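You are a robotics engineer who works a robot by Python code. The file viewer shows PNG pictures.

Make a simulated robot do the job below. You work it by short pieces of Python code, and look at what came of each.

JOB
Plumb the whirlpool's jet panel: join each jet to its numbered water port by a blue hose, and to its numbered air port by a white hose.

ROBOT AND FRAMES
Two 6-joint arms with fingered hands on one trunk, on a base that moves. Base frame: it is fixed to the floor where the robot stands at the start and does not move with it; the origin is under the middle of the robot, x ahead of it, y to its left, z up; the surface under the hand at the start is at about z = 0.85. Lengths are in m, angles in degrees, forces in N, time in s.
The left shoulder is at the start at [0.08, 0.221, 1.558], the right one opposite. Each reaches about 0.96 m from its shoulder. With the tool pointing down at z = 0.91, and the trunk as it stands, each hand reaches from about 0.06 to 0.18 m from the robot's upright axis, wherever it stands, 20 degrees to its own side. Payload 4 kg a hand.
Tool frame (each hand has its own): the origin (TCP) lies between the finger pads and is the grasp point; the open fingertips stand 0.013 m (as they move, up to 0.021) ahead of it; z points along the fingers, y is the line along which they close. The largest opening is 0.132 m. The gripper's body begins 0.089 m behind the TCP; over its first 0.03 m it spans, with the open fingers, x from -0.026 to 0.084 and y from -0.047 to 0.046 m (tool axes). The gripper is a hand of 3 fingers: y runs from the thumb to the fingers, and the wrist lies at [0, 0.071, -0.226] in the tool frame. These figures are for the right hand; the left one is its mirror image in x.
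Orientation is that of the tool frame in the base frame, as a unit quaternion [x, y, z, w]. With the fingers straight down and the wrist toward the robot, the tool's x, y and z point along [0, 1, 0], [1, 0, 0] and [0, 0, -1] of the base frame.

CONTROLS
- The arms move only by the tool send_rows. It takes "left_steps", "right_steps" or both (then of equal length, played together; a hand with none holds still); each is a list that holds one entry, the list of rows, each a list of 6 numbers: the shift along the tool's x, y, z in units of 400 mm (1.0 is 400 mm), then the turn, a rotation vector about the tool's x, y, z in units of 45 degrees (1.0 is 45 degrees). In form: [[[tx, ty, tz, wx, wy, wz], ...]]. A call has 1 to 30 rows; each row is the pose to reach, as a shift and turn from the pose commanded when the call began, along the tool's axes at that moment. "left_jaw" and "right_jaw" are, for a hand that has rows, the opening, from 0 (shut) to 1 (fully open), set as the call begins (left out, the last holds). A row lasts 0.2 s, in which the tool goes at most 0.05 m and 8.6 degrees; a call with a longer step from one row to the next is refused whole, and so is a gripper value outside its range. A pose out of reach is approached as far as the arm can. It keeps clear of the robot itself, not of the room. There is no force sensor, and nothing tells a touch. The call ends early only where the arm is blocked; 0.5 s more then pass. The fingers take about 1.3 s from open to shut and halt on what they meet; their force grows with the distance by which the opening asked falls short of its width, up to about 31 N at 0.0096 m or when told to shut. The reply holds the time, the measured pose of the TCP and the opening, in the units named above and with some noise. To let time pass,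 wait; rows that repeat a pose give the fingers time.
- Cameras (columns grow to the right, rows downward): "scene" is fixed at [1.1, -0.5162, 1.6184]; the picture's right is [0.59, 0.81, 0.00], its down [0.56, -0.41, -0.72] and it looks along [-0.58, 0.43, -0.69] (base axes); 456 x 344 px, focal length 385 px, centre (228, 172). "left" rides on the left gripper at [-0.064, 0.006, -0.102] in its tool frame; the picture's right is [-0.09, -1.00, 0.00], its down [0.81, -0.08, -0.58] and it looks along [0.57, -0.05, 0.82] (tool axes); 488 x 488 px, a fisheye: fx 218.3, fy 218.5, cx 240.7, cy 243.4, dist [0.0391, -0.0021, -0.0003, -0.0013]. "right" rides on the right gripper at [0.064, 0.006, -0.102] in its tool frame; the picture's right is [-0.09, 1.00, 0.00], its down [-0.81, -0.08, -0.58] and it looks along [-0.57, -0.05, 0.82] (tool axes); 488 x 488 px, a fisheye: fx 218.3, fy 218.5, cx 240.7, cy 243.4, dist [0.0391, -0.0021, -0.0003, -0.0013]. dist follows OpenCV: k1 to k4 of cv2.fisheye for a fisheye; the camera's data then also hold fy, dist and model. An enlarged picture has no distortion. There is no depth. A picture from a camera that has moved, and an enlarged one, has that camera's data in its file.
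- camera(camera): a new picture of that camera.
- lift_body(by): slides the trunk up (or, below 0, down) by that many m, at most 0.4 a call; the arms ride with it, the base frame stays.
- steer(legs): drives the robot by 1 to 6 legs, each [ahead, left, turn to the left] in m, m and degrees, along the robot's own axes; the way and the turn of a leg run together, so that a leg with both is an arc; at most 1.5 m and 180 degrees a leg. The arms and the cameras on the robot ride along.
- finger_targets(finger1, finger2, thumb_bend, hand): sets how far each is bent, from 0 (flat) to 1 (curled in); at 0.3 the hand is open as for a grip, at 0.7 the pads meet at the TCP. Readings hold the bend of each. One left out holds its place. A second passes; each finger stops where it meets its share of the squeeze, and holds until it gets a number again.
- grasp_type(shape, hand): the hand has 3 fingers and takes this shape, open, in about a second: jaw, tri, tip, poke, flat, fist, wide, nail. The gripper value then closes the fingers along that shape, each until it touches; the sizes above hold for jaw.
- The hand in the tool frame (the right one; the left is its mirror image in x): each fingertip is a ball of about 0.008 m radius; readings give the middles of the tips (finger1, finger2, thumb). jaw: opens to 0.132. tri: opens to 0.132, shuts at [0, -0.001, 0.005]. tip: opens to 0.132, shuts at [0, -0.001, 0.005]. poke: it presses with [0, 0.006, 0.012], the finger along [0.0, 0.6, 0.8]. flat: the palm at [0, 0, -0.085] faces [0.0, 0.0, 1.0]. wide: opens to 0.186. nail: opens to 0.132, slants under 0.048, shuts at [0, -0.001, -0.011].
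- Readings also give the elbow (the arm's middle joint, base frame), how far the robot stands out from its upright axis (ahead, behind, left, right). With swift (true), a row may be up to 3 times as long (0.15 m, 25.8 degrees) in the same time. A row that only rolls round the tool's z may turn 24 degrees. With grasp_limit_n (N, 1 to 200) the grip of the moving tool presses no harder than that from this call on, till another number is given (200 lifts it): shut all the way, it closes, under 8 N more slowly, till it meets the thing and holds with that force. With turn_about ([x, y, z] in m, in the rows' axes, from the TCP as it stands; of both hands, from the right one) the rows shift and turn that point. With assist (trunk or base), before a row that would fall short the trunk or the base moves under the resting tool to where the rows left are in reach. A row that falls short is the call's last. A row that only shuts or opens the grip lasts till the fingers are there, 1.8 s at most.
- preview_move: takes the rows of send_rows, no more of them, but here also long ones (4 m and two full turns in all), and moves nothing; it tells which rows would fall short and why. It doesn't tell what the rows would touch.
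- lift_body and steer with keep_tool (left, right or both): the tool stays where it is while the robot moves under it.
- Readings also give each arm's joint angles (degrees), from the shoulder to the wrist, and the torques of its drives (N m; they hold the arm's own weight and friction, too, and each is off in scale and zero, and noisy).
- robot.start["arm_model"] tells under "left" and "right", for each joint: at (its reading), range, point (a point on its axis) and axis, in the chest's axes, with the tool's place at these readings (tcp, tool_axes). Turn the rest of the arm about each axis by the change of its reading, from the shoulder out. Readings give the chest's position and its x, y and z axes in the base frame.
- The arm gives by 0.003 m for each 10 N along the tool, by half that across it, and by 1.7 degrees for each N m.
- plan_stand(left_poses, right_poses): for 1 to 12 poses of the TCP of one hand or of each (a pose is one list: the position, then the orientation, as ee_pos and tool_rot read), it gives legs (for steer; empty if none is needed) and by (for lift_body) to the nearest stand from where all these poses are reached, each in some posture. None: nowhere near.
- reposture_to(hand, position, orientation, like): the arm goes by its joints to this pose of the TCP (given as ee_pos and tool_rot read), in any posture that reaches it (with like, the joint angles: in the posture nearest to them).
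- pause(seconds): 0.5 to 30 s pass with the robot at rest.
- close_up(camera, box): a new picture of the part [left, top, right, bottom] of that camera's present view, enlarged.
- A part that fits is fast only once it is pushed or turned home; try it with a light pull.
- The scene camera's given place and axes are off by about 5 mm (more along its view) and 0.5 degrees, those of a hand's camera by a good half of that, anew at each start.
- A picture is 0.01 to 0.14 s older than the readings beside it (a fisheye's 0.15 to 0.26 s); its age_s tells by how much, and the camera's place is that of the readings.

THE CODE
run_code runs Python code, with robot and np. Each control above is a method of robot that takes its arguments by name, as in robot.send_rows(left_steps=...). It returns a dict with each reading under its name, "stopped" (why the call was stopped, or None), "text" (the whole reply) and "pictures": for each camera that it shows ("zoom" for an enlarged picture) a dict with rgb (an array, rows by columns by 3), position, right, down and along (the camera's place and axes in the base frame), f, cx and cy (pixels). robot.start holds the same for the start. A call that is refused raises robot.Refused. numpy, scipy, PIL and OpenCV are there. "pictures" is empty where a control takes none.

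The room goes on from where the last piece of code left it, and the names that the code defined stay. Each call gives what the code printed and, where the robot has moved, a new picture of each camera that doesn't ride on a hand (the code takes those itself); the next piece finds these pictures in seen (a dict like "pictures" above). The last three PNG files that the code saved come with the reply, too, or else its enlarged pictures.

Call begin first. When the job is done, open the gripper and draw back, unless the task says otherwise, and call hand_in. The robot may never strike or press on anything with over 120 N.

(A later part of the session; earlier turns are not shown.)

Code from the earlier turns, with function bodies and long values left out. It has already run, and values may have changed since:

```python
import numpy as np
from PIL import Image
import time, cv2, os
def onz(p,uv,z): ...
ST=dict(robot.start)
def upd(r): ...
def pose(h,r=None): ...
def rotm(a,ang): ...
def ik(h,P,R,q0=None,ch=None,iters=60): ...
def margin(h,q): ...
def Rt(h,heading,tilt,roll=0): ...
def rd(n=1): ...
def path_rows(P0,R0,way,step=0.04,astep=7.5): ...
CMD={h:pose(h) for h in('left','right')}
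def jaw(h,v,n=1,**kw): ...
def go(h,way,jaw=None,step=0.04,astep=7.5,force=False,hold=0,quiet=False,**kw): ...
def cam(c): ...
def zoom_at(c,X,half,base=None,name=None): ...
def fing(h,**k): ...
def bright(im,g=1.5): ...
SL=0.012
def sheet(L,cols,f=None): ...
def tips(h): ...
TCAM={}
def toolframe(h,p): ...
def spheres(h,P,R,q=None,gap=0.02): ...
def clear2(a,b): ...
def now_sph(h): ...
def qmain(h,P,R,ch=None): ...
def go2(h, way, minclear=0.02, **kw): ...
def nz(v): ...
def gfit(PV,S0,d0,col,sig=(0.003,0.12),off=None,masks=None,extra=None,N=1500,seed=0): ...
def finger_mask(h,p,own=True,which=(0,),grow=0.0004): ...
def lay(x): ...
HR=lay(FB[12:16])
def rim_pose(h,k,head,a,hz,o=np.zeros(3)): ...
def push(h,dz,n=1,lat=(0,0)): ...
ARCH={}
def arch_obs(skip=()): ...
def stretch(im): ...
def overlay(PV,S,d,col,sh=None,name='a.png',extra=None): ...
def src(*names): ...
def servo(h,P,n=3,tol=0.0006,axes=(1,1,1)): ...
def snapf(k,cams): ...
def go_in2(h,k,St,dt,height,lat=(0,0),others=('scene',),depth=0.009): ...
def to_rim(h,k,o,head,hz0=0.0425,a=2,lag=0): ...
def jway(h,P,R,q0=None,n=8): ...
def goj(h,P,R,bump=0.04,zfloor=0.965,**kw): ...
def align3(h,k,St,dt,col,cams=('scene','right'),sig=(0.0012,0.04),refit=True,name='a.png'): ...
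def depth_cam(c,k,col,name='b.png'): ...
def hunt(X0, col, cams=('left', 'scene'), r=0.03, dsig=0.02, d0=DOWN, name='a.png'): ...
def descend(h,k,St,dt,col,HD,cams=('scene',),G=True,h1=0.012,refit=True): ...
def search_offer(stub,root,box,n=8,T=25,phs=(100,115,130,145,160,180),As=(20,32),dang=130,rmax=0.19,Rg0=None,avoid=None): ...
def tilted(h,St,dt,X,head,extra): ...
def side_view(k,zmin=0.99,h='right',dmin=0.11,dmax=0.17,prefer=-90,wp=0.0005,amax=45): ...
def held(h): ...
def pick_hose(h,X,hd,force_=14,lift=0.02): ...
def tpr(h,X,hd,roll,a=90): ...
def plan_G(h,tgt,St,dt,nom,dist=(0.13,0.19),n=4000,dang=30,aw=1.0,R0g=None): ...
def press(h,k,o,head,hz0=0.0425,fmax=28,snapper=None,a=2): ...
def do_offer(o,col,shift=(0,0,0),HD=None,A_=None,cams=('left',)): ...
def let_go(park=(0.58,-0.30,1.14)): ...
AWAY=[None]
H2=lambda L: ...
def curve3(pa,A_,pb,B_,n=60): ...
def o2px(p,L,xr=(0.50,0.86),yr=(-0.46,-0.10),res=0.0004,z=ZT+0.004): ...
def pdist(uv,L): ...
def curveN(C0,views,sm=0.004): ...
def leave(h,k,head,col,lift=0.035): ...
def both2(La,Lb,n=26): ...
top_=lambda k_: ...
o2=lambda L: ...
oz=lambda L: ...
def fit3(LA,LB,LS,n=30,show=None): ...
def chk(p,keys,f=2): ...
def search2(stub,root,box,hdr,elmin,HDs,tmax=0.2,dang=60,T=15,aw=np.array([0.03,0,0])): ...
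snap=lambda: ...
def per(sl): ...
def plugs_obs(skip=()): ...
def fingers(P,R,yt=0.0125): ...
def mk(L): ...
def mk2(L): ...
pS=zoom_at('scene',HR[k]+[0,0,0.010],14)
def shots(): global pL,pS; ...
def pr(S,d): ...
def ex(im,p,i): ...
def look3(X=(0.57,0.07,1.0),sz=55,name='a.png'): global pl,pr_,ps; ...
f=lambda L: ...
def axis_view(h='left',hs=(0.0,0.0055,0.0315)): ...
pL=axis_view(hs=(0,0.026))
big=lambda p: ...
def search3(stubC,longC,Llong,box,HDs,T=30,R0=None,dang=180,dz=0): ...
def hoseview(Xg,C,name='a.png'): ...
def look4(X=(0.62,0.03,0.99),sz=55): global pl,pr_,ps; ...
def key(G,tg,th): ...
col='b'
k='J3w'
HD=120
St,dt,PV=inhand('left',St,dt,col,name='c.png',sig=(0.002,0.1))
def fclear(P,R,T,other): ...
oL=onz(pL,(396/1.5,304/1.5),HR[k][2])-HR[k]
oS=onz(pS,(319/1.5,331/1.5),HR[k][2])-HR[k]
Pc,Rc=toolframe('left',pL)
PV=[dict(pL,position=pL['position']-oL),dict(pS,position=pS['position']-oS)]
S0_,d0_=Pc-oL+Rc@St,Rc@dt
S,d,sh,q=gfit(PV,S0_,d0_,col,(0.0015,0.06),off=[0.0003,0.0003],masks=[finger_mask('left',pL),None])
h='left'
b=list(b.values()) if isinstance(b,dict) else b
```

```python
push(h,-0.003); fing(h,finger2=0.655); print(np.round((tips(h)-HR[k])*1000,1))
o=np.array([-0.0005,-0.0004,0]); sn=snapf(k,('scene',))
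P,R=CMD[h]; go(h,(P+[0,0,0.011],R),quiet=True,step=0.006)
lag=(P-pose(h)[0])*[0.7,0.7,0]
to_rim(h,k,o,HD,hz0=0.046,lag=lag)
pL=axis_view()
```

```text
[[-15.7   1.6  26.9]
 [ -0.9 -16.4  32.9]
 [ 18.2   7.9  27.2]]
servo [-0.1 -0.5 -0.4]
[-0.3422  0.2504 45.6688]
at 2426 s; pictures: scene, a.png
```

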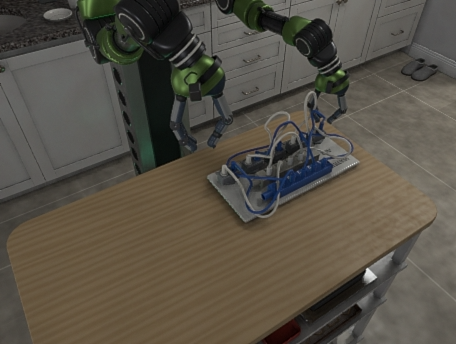

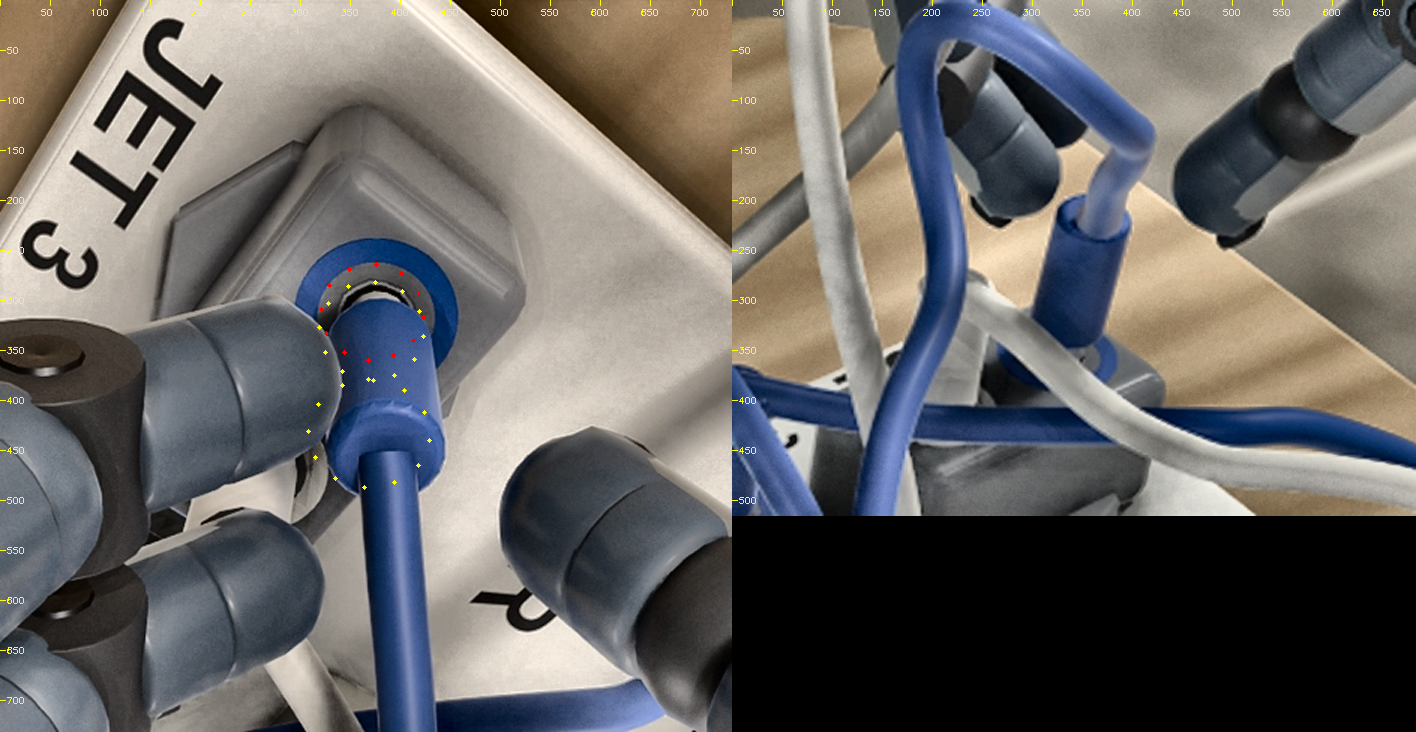

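```python
o=np.array([0.0005,-0.0011,0])
P,R=rim_pose(h,k,HD,2,0.046,o); print(np.round(servo(h,P),1))
L=press(h,k,o,HD,hz0=0.046,fmax=30,snapper=sn); Image.fromarray(sheet(L+[sn()],3,0.7)).save('b.png')
pL=axis_view(hs=(0,0.026))
```

```text
[0.6 0.3 1.6]
press (tips above face, F, x, y) [(41.0, 1.0, -0.3, -1.1), (38.5, 5.0, -0.9, 0.0), (36.8, 8.0, 0.6, 1.0), (36.5, 13.0, 1.0, 0.9), (35.2, 14.0, -0.1, 0.5), (34.7, 17.0, 1.1, -0.4), (30.3, 10.0, -0.7, 0.8), (30.0, 18.0, -0.5, 0.5), (28.3, 21.0, 0.1, -0.4)]
[-0.3432 -0.2543 45.4711]
at 2439 s; pictures: scene, b.png, a.png
```

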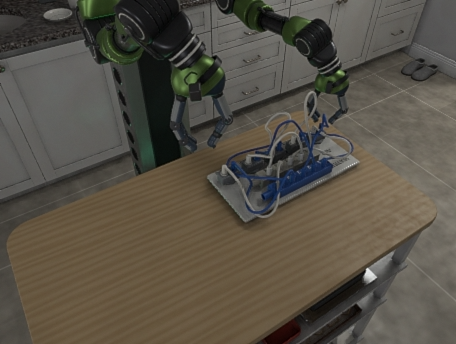

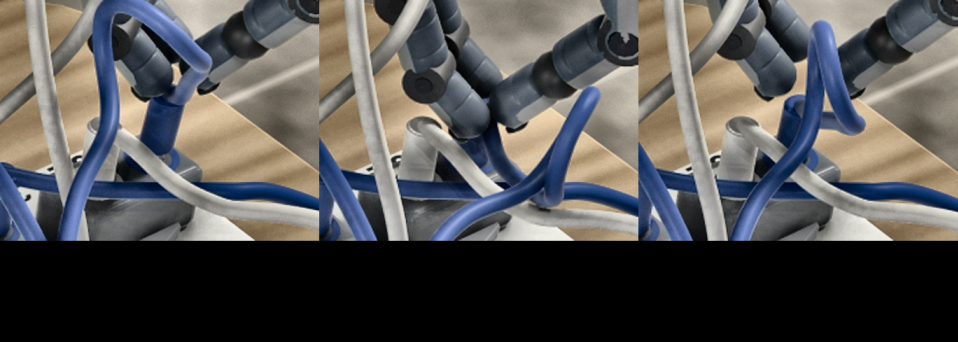

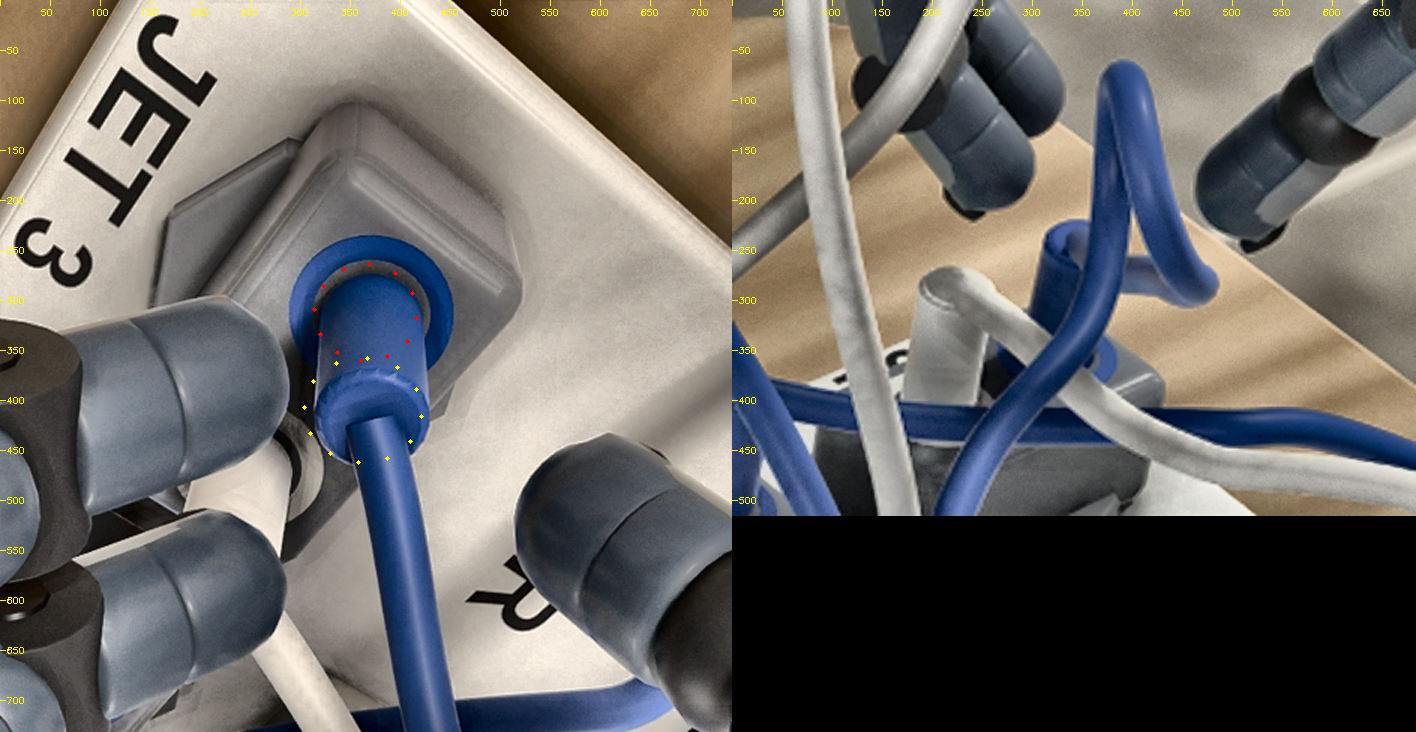

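```python
AWAY[0]=None
S,d,PV=leave('left',k,HD,col)
P,R=CMD['left']
go2('left',[(P+[-0.01,0.02,0.05],rim_pose('left',k,130,15,0.1)[1])],step=0.02,quiet=True)
look3((0.58,0.08,0.95),70,name='c.png')
```

```text
J3w shoulder above face 1.0 mm tilt [-1.8  1.9] [0.49 0.32] []
at 2443 s; pictures: scene, a.png, c.png, b.png
```

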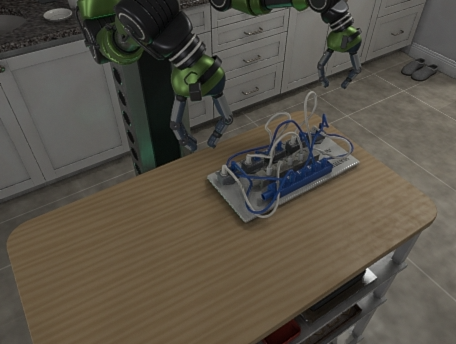

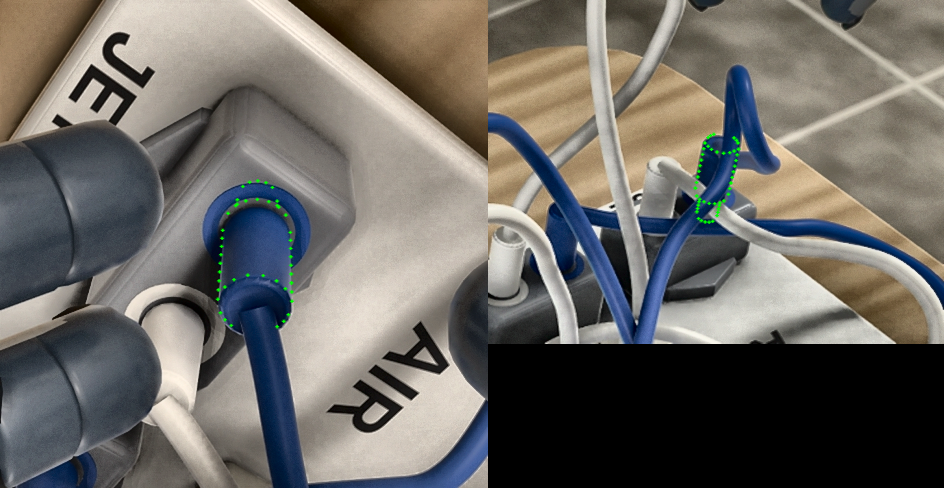

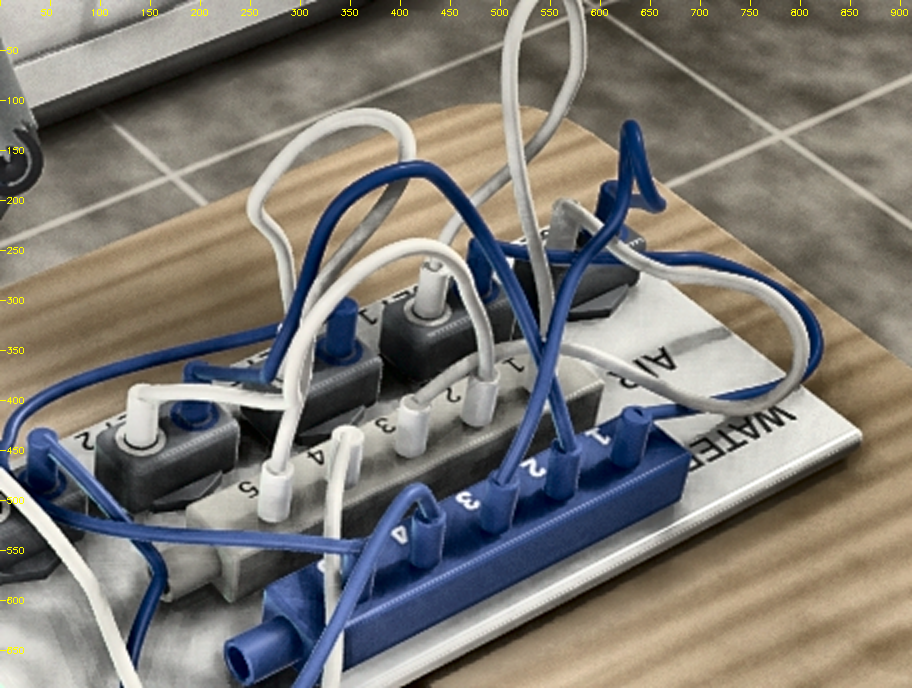

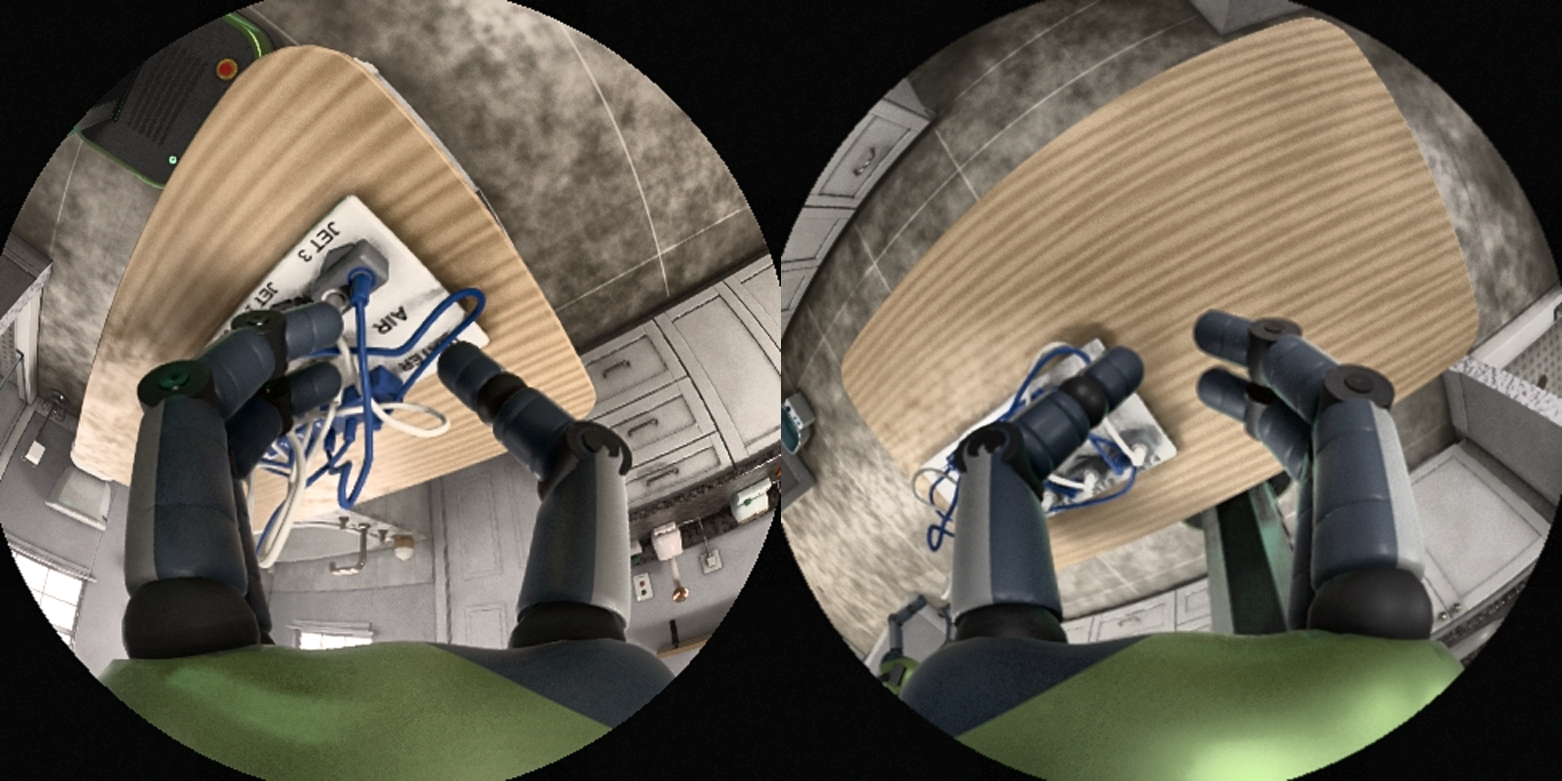

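```python
ARCH['W3']=np.array([HR['W3'],top_('W3'),[0.61,0.13,1.02],[0.58,0.17,1.03],[0.56,0.2,0.95],top_('J3w')])
ao=arch_obs()
def vp(y,hd,a,X=(0.45,1.0)): return np.array([X[0],y,X[1]]),rim_pose('left',k,hd,a,0.1)[1]
for y in (0.2,0.08,-0.05):
    for hd in (150,165,180):
        for a in (35,45):
            P,R=vp(y,hd,a); q=qmain('left',P,R)
            print(y,hd,a,None if q is None else (round(margin('left',q)),round(clear2(spheres('left',P,R,q,0.03),ao),3),round(clear2(spheres('left',P,R,q,0.03),now_sph('right')),3)))
```

```text
0.2 150 35 (28, np.float64(0.07), np.float64(0.32))
0.2 150 45 (30, np.float64(0.07), np.float64(0.334))
0.2 165 35 (29, np.float64(0.064), np.float64(0.283))
0.2 165 45 (30, np.float64(0.065), np.float64(0.289))
0.2 180 35 (31, np.float64(0.058), np.float64(0.25))
0.2 180 45 (33, np.float64(0.059), np.float64(0.248))
0.08 150 35 (32, np.float64(0.058), np.float64(0.202))
0.08 150 45 (33, np.float64(0.059), np.float64(0.216))
0.08 165 35 (29, np.float64(0.052), np.float64(0.165))
0.08 165 45 (36, np.float64(0.053), np.float64(0.171))
0.08 180 35 (15, np.float64(0.047), np.float64(0.134))
0.08 180 45 (19, np.float64(0.048), np.float64(0.131))
-0.05 150 35 (31, np.float64(0.05), np.float64(0.077))
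-0.05 150 45 (38, np.float64(0.052), np.float64(0.089))
-0.05 165 35 (17, np.float64(0.06), np.float64(0.042))
-0.05 165 45 (22, np.float64(0.062), np.float64(0.047))
-0.05 180 35 (5, np.float64(0.067), np.float64(0.011))
-0.05 180 45 (8, np.float64(0.066), np.float64(0.011))
at 2443 s; pictures: none, as the robot has not moved
```

```python
go2('right',[(np.array([0.62,-0.36,1.16]),Rt('right',-35,15))],step=0.03,quiet=True)
P,R=CMD['left']; tiles=[]
go2('left',[(np.array([0.46,0.28,1.04]),rim_pose('left',k,145,35,0.1)[1])],step=0.025,quiet=True)
for (y,hd),js in (((0.2,170),('J3','J1')),((0.07,168),('J5',)),((-0.04,160),('J2','J4'))):
    go2('left',[vp(y,hd,42)],step=0.025,quiet=True); robot.pause(seconds=0.6); rd()
    for j in js:
        p=zoom_at('left',(HR[j+'a']+HR[j+'w'])/2+[0,0,0.004],42); im=stretch(bright(p['rgb'],1.3)).copy()
        cv2.putText(im,j,(10,30),cv2.FONT_HERSHEY_SIMPLEX,1,(255,255,0),2); tiles.append(im)
tiles.append(stretch(bright(cam('left')['rgb'],1.3)))
Image.fromarray(np.vstack([np.hstack(tiles[:3]),np.hstack(tiles[3:])])).save('a.png')
```

```text
at 2454 s; pictures: scene, a.png
```

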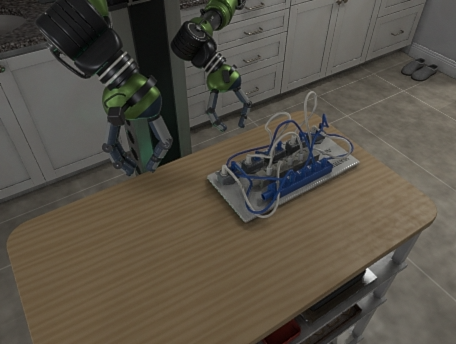

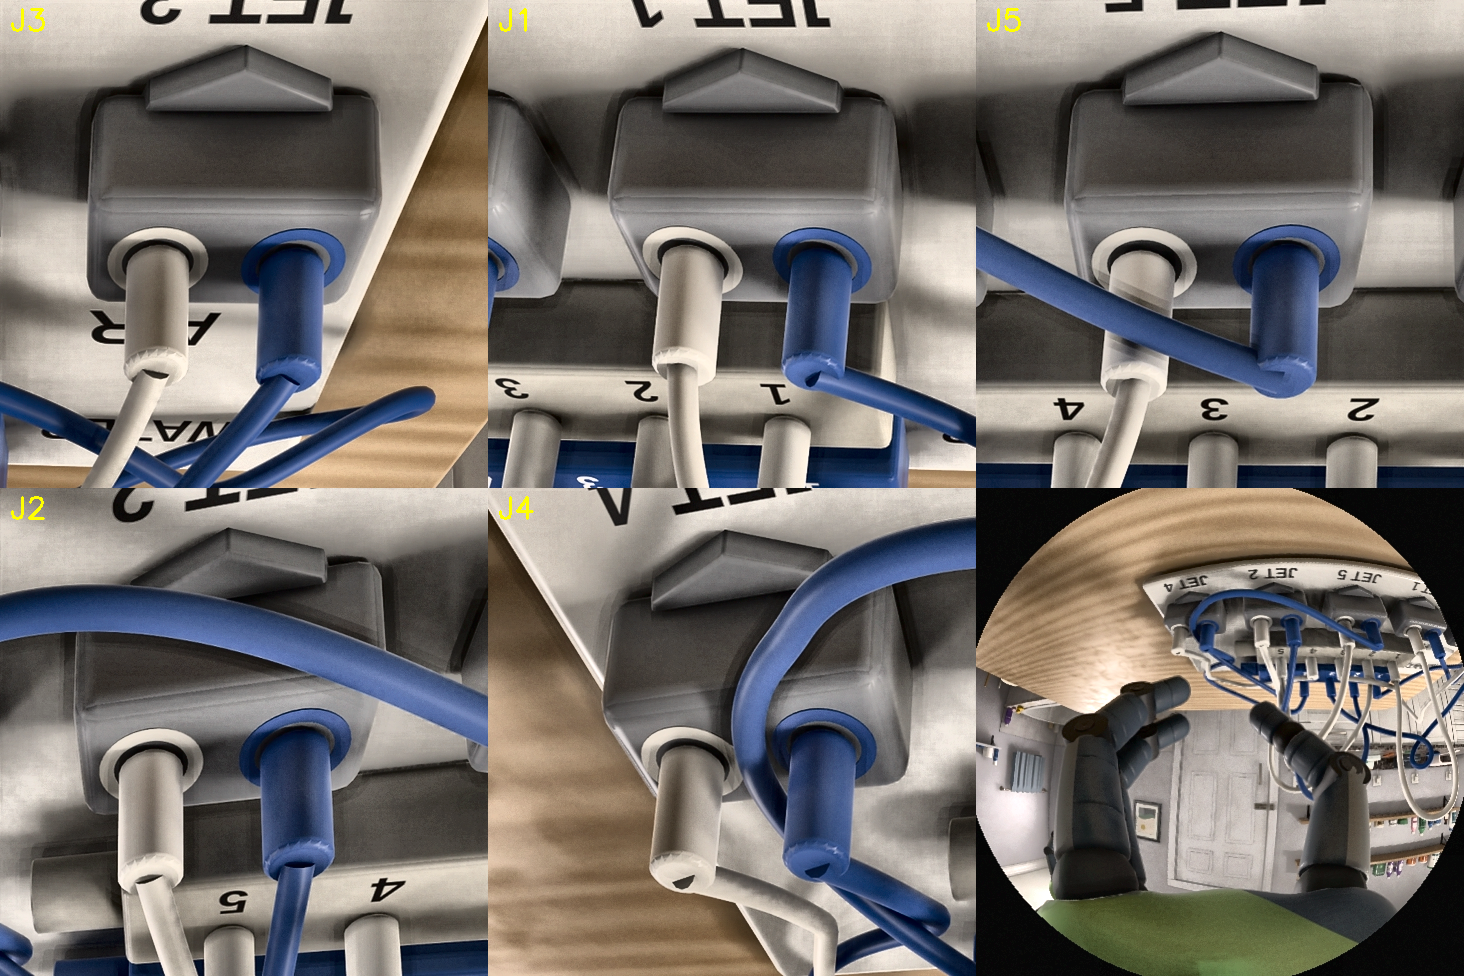

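```python
tiles=[]
def tile(c,k_,sz=20,dz=0.005):
    p=zoom_at(c,HR[k_]+[0,0,dz],sz); im=stretch(bright(p['rgb'],1.3)).copy(); im=cv2.resize(im,(366,366 if c!='scene' else 276),interpolation=cv2.INTER_AREA)
    cv2.putText(im,k_,(10,30),cv2.FONT_HERSHEY_SIMPLEX,1,(255,255,0),2); return im
T={}
for ja,aa in (('J2a',('A5',)),('J5a',('A4','A3')),('J1a',('A2','A1')),('J3a',())):
    go2('left',[vp(HR[ja][1]-0.01,165,48,(0.45,0.985))],step=0.025,quiet=True); robot.pause(seconds=0.6); rd()
    T[ja]=tile('left',ja); T[ja[:2]+'w']=tile('left',ja[:2]+'w')
    for a_ in aa: T[a_]=tile('left',a_,16)
Image.fromarray(np.vstack([np.hstack([T[x] for x in ('J2a','J5a','J1a','J3a')]),np.hstack([T[x] for x in ('J2w','J5w','J1w','J3w')])])).save('a.png')
Image.fromarray(np.hstack([cv2.resize(T[x],(300,300)) for x in ('A5','A4','A3','A2','A1')])).save('b.png')
```

```text
at 2463 s; pictures: scene, a.png, b.png
```

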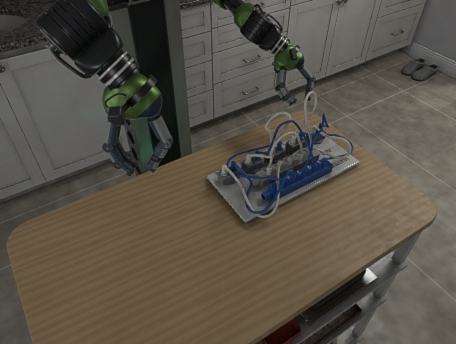

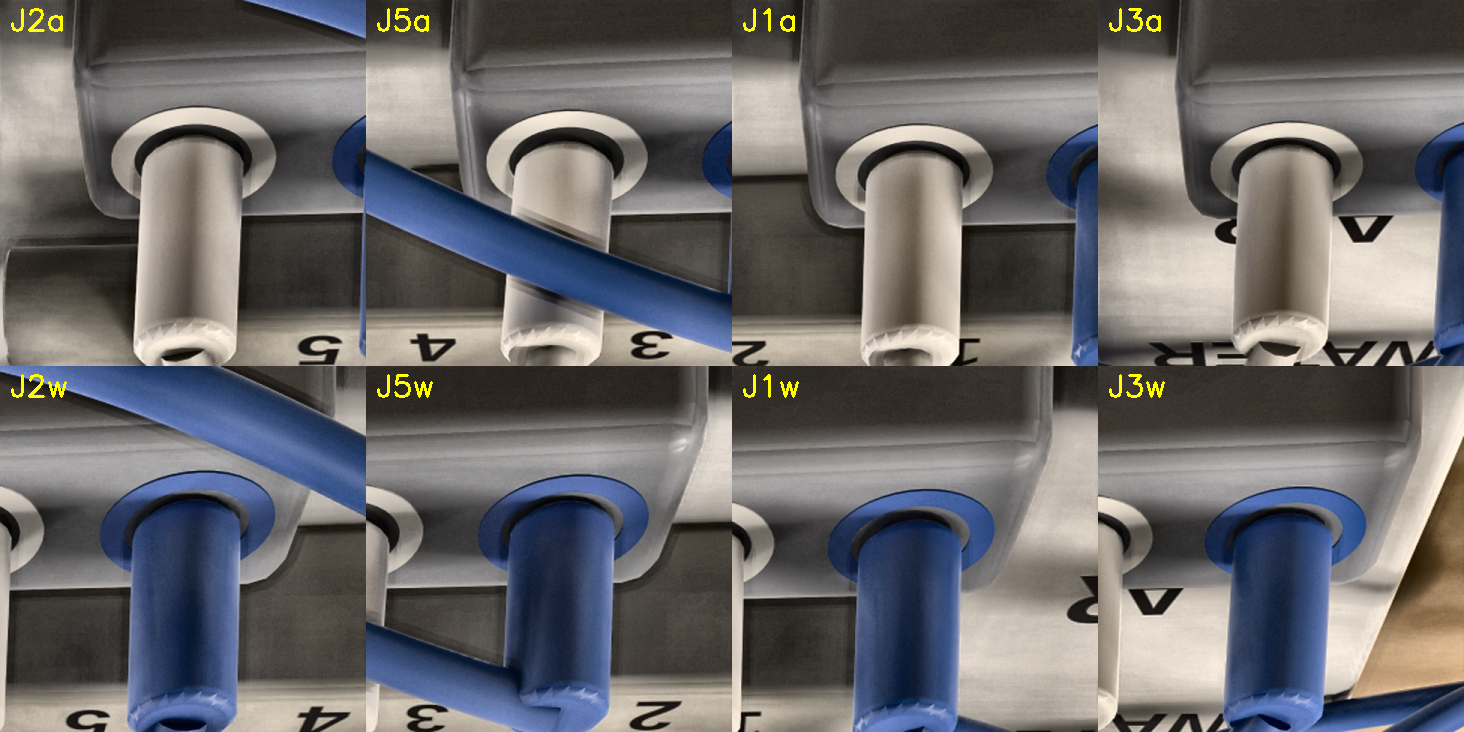

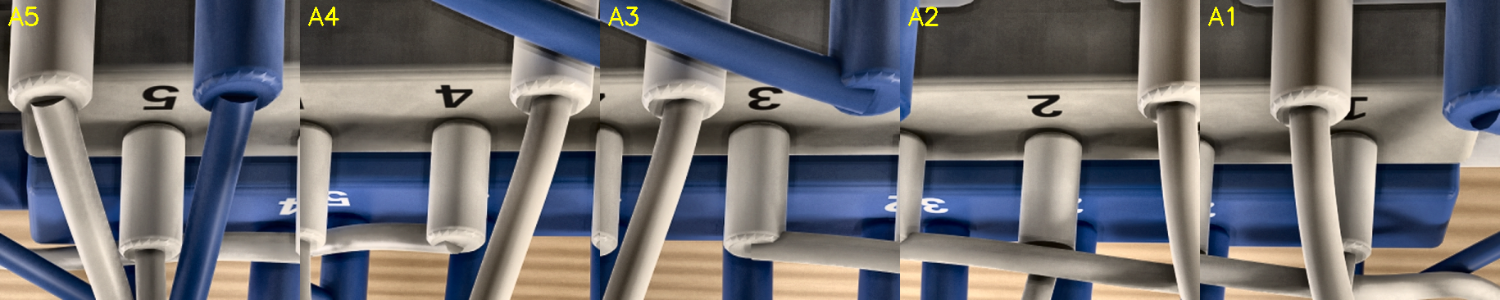

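```python
go2('left',[(np.array([0.44,0.3,1.08]),rim_pose('left',k,150,35,0.1)[1]),(np.array([0.42,0.38,1.17]),rim_pose('left',k,150,25,0.1)[1])],step=0.03,quiet=True)
for X,hd,tl in (([0.70,0.0,1.03],-20,-20),([0.70,0.0,1.03],-30,-25),([0.70,0.02,1.05],-25,-15),([0.69,-0.02,1.03],-30,-30)):
    R=Rt('right',hd,tl); q=qmain('right',np.array(X),R); print(X,hd,tl,None if q is None else (round(margin('right',q)),round(clear2(spheres('right',np.array(X),R,q,0.02),ao),3)))
```

```text
NOTE ["left hand out of reach, approached as far as the arm can: row 5 (row 5: the arm would meet the robot's body; short by 0.025 m and 4.0 degrees)"]
STOPPED None [0.4423 0.2856 1.0657] [0.42 0.38 1.17]
Traceback (most recent call last):
  File "code499", line 1, in <module>
    go2('left',[(np.array([0.44,0.3,1.08]),rim_pose('left',k,150,35,0.1)[1]),(np.array([0.42,0.38,1.17]),rim_pose('left',k,150,25,0.1)[1])],step=0.03,quiet=True)
    ~~~^^^^^^^^^^^^^^^^^^^^^^^^^^^^^^^^^^^^^^^^^^^^^^^^^^^^^^^^^^^^^^^^^^^^^^^^^^^^^^^^^^^^^^^^^^^^^^^^^^^^^^^^^^^^^^^^^^^^^^^^^^^^^^^^^^^^^^^^^^^^^^^^^^^^^^^^^^
  File "code59", line 9, in go2
    return go(h,way,**kw)
  File "code15", line 20, in go
    print('STOPPED',r['stopped'],P,part[-1][0]); sync(h); raise RuntimeError('stopped')
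                                                          ^^^^^^^^^^^^^^^^^^^^^^^^^^^^^
RuntimeError: stopped
at 2465 s; pictures: scene
```

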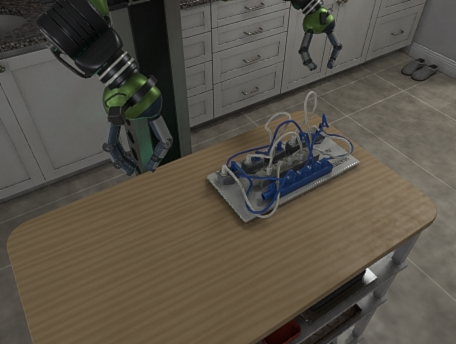

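```python
go2('left',[(np.array([0.47,0.33,1.08]),rim_pose('left',k,148,25,0.1)[1]),(np.array([0.52,0.40,1.15]),rim_pose('left',k,150,18,0.1)[1])],step=0.03,quiet=True)
print(ST['left_joint angles'])
for X,hd,tl in (([0.70,0.0,1.03],-20,-20),([0.70,0.0,1.03],-30,-25),([0.70,0.02,1.05],-25,-15),([0.69,-0.02,1.03],-30,-30),([0.72,0.02,1.03],-20,-10)):
    R=Rt('right',hd,tl); q=qmain('right',np.array(X),R); print(X,hd,tl,None if q is None else (round(margin('right',q)),round(clear2(spheres('right',np.array(X),R,q,0.02),ao),3)))
```

```text
[24.0, 6.8, 0.0, 121.5, -10.8, -85.9, -140.8]
[0.7, 0.0, 1.03] -20 -20 None
[0.7, 0.0, 1.03] -30 -25 None
[0.7, 0.02, 1.05] -25 -15 None
[0.69, -0.02, 1.03] -30 -30 None
[0.72, 0.02, 1.03] -20 -10 None
at 2467 s; pictures: scene
```

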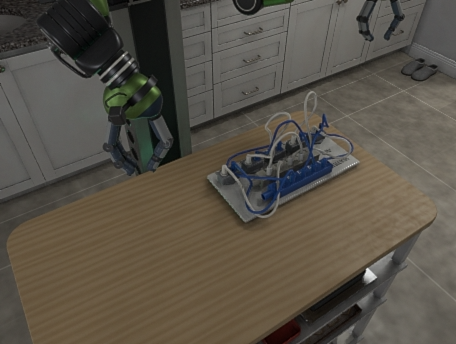

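```python
rs=np.random.RandomState(0); res=[]; tc,Rcam=TCAM['right']
for i in range(6000):
    X=rs.uniform([0.66,-0.12,0.98],[0.80,0.12,1.12]); R=Rt('right',rs.uniform(-60,30),rs.uniform(-40,20)); R=rotm(R[:,0],np.radians(rs.uniform(-30,30)))@R
    q=qmain('right',X,R)
    if q is None or margin('right',q)<8: continue
    c=clear2(spheres('right',X,R,q,0.1),ao)
    if c<0.025: continue
    C=X+R@tc; v=HR['W4']-C; dep=np.degrees(np.arcsin(-v[2]/np.linalg.norm(v))); vt=R.T@nz(v)
    if vt@nz(np.array([-0.3,-0.05,0.95]))<0.9: continue
    res.append((round(dep),np.round(C,2).tolist(),np.round(X,2).tolist(),round(c,3),round(margin('right',q)),np.round(q[4:]).tolist(),X,R))
res.sort(key=lambda r:r[0])
for r in res[:8]: print(r[:6])
```

```text
(30, [0.71, -0.21, 1.04], [0.67, -0.12, 0.98], np.float64(0.039), 29, [48.0, -61.0, 143.0])
(32, [0.75, -0.2, 1.05], [0.72, -0.09, 1.0], np.float64(0.032), 40, [68.0, -54.0, 125.0])
(34, [0.73, -0.17, 1.05], [0.67, -0.07, 1.01], np.float64(0.045), 31, [65.0, -69.0, 128.0])
(34, [0.77, -0.19, 1.07], [0.73, -0.11, 0.99], np.float64(0.042), 39, [64.0, -58.0, 104.0])
(34, [0.73, -0.21, 1.07], [0.7, -0.11, 1.01], np.float64(0.049), 31, [54.0, -58.0, 141.0])
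(34, [0.73, -0.18, 1.05], [0.68, -0.07, 1.01], np.float64(0.035), 41, [67.0, -62.0, 131.0])
(34, [0.76, -0.22, 1.09], [0.74, -0.11, 1.05], np.float64(0.085), 38, [70.0, -59.0, 133.0])
(35, [0.73, -0.16, 1.05], [0.69, -0.06, 1.0], np.float64(0.027), 30, [55.0, -57.0, 142.0])
at 2467 s; pictures: none, as the robot has not moved
```

```python
r=[r for r in res if r[1][1]>-0.11 and r[1][0]>0.73][0]; print(r[:6]); X,R=r[6],r[7]
way=[(X+[0,-0.06,0.09],R),(X,R)]
q=np.array(ST['right_joint angles']); m=[]
for Pw,Rw in path_rows(*CMD['right'],way,0.03,8):
    q,e=ik('right',Pw,Rw,q); m.append((round(margin('right',q)),round(clear2(spheres('right',Pw,Rw,q,0.06),ao),3)))
print(min(a for a,b in m),min(b for a,b in m))
go2('right',way,step=0.03,jaw=0.4,quiet=True); robot.pause(seconds=0.6); rd()
ks=['W5','W4','W3','W2','W1']
Image.fromarray(np.vstack([np.hstack([cv2.resize(tile('right',x,14),(300,300)) for x in ks]),np.hstack([cv2.resize(tile('scene',x,11,0.009),(300,226)) for x in ks])])).save('a.png')
```

```text
(48, [0.79, -0.05, 1.1], [0.74, 0.0, 1.01], np.float64(0.052), 19, [53.0, -51.0, 108.0])
19 0.065
at 2472 s; pictures: scene, a.png
```

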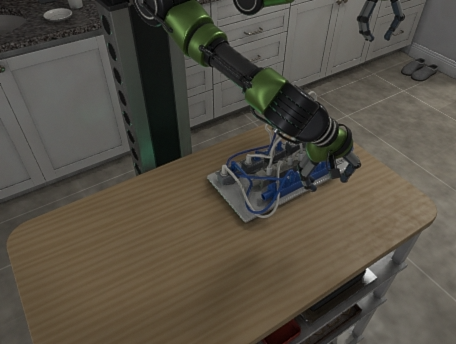

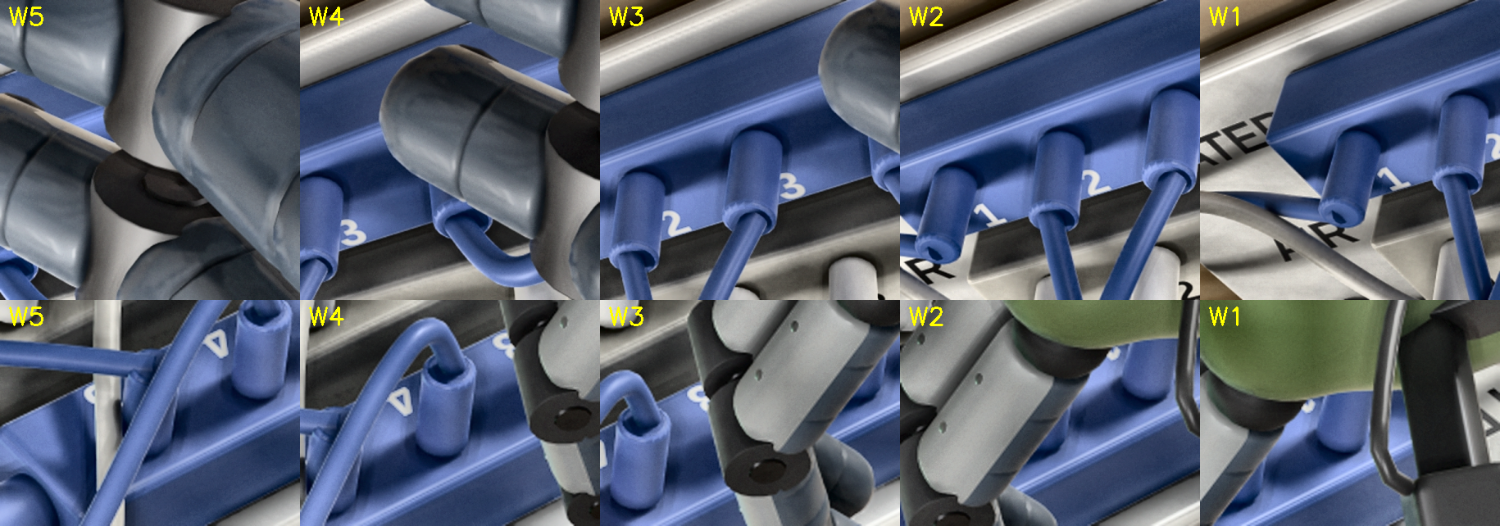

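```python
go2('right',[(X+[0.0,-0.045,0.01],R)],step=0.02,jaw=0.6,quiet=True); robot.pause(seconds=0.8); rd()
p=zoom_at('right',(HR['W4']+HR['W3'])/2+[0,0,0.005],45); Image.fromarray(big(p)).save('a.png')
Pv,Rv=np.array([0.63,0.06,1.17]),Rt('right',-5,25); print(margin('right',qmain('right',Pv,Rv)))
go2('right',[(X+[-0.01,-0.045,0.12],R),(Pv,Rv)],step=0.03,jaw=1.0,quiet=True); robot.pause(seconds=1.0); rd()
p=zoom_at('right',np.array([0.57,0.07,0.92]),125); Image.fromarray(cv2.resize(stretch(bright(p['rgb'],1.3)),None,fx=2.4,fy=2.4,interpolation=cv2.INTER_CUBIC)[::-1,::-1]).save('b.png')
```

```text
33.831007195527675
at 2479 s; pictures: scene, a.png, b.png
```

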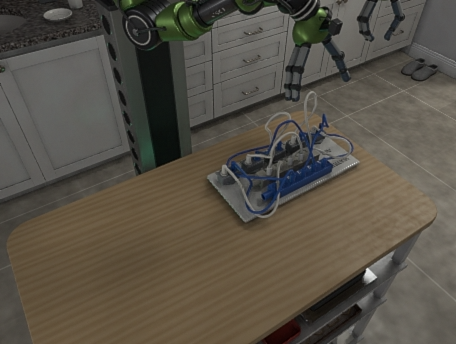

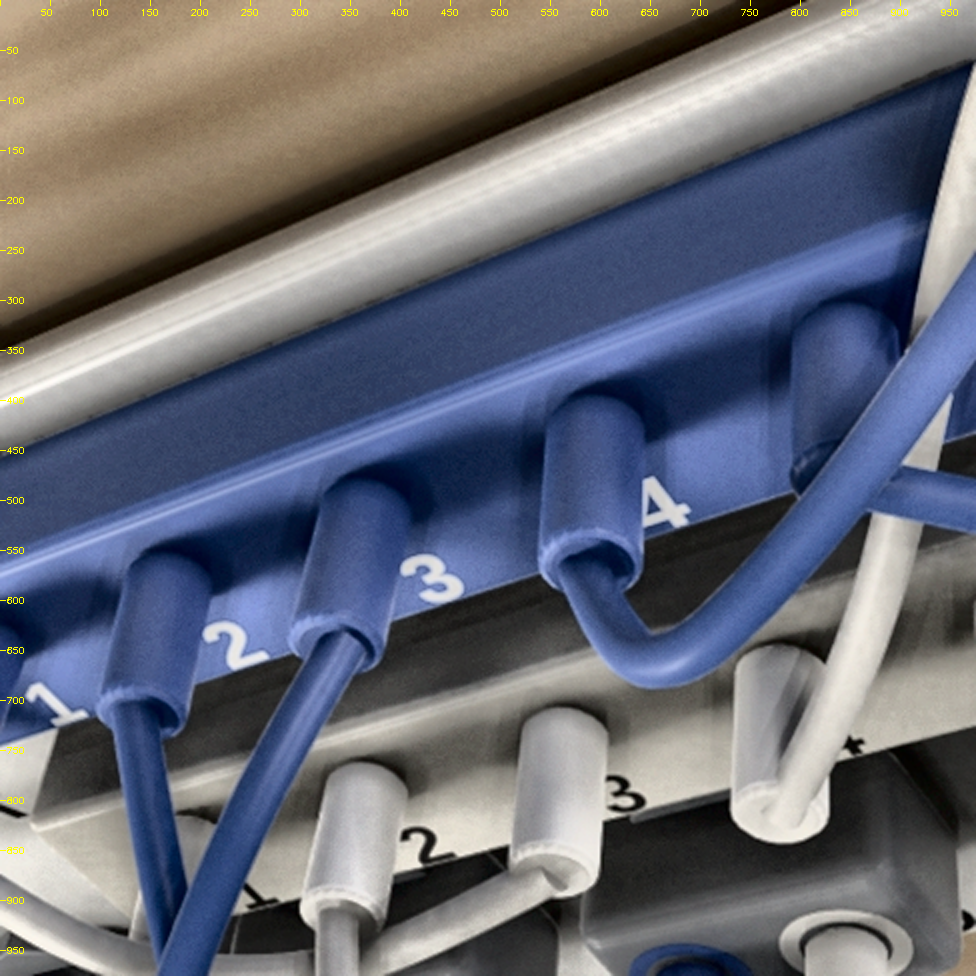

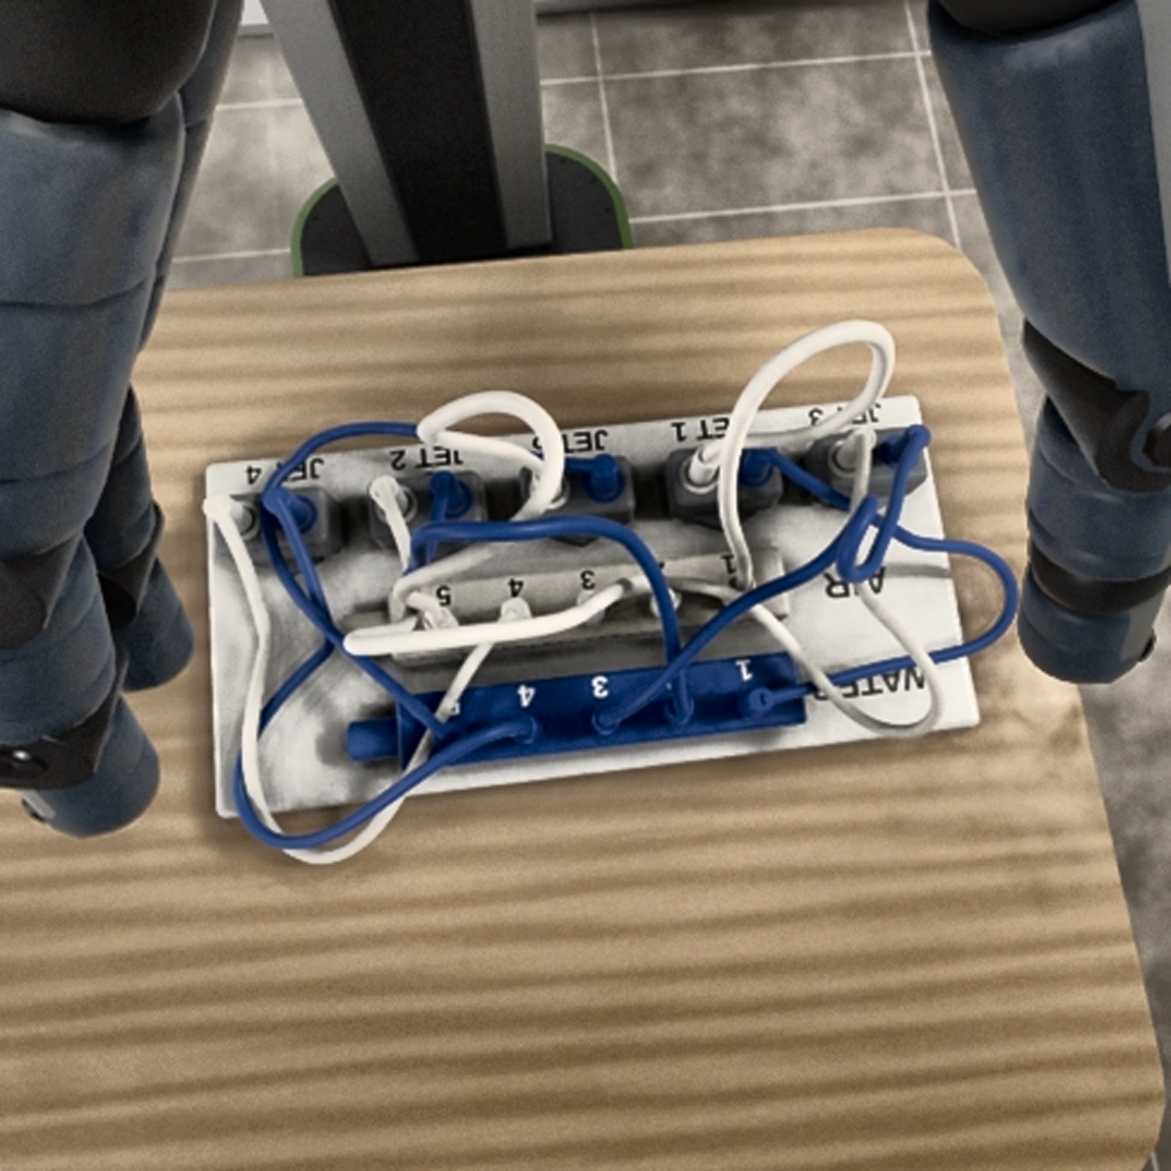

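```python
go2('right',[(np.array([0.62,-0.12,1.19]),Rt('right',-20,20)),(np.array([0.58,-0.38,1.17]),Rt('right',-35,15))],step=0.03,quiet=True)
jaw('left',1.0,n=6); upd(robot.pause(seconds=8))
print(ST['left_finger_gap'],ST['right_finger_gap'],pose('left')[0],pose('right')[0])
p=zoom_at('scene',np.array([0.58,0.075,0.94]),85); Image.fromarray(cv2.resize(stretch(bright(p['rgb'],1.3)),None,fx=2.6,fy=2.6,interpolation=cv2.INTER_CUBIC)).save('a.png')
Image.fromarray(np.hstack([robot.start['pictures']['scene']['rgb'],cam('scene')['rgb']])).save('b.png')
```

```text
0.1309 0.1313 [0.5212 0.3994 1.1488] [ 0.578  -0.3789  1.1706]
at 2493 s; pictures: scene, a.png, b.png
```

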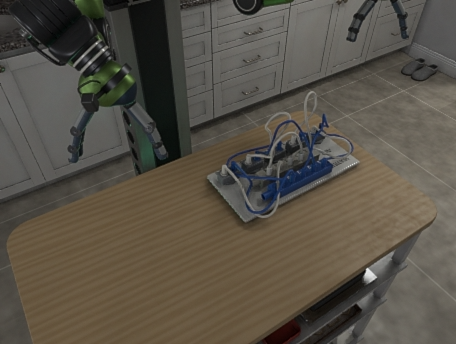

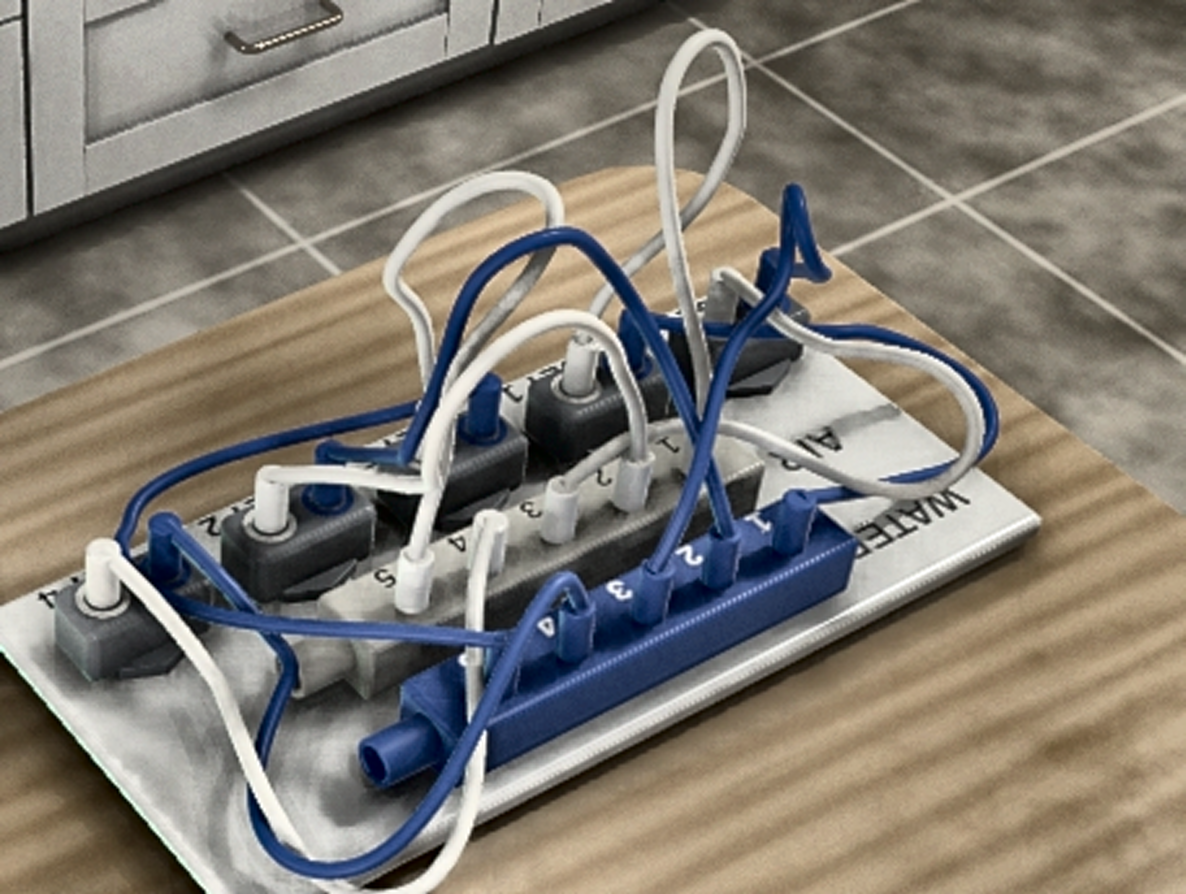

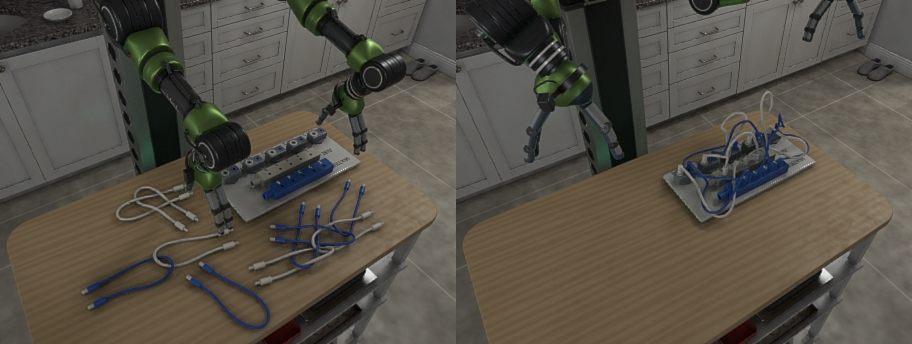

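Request:
hand_in()

```text
Handed in.
```

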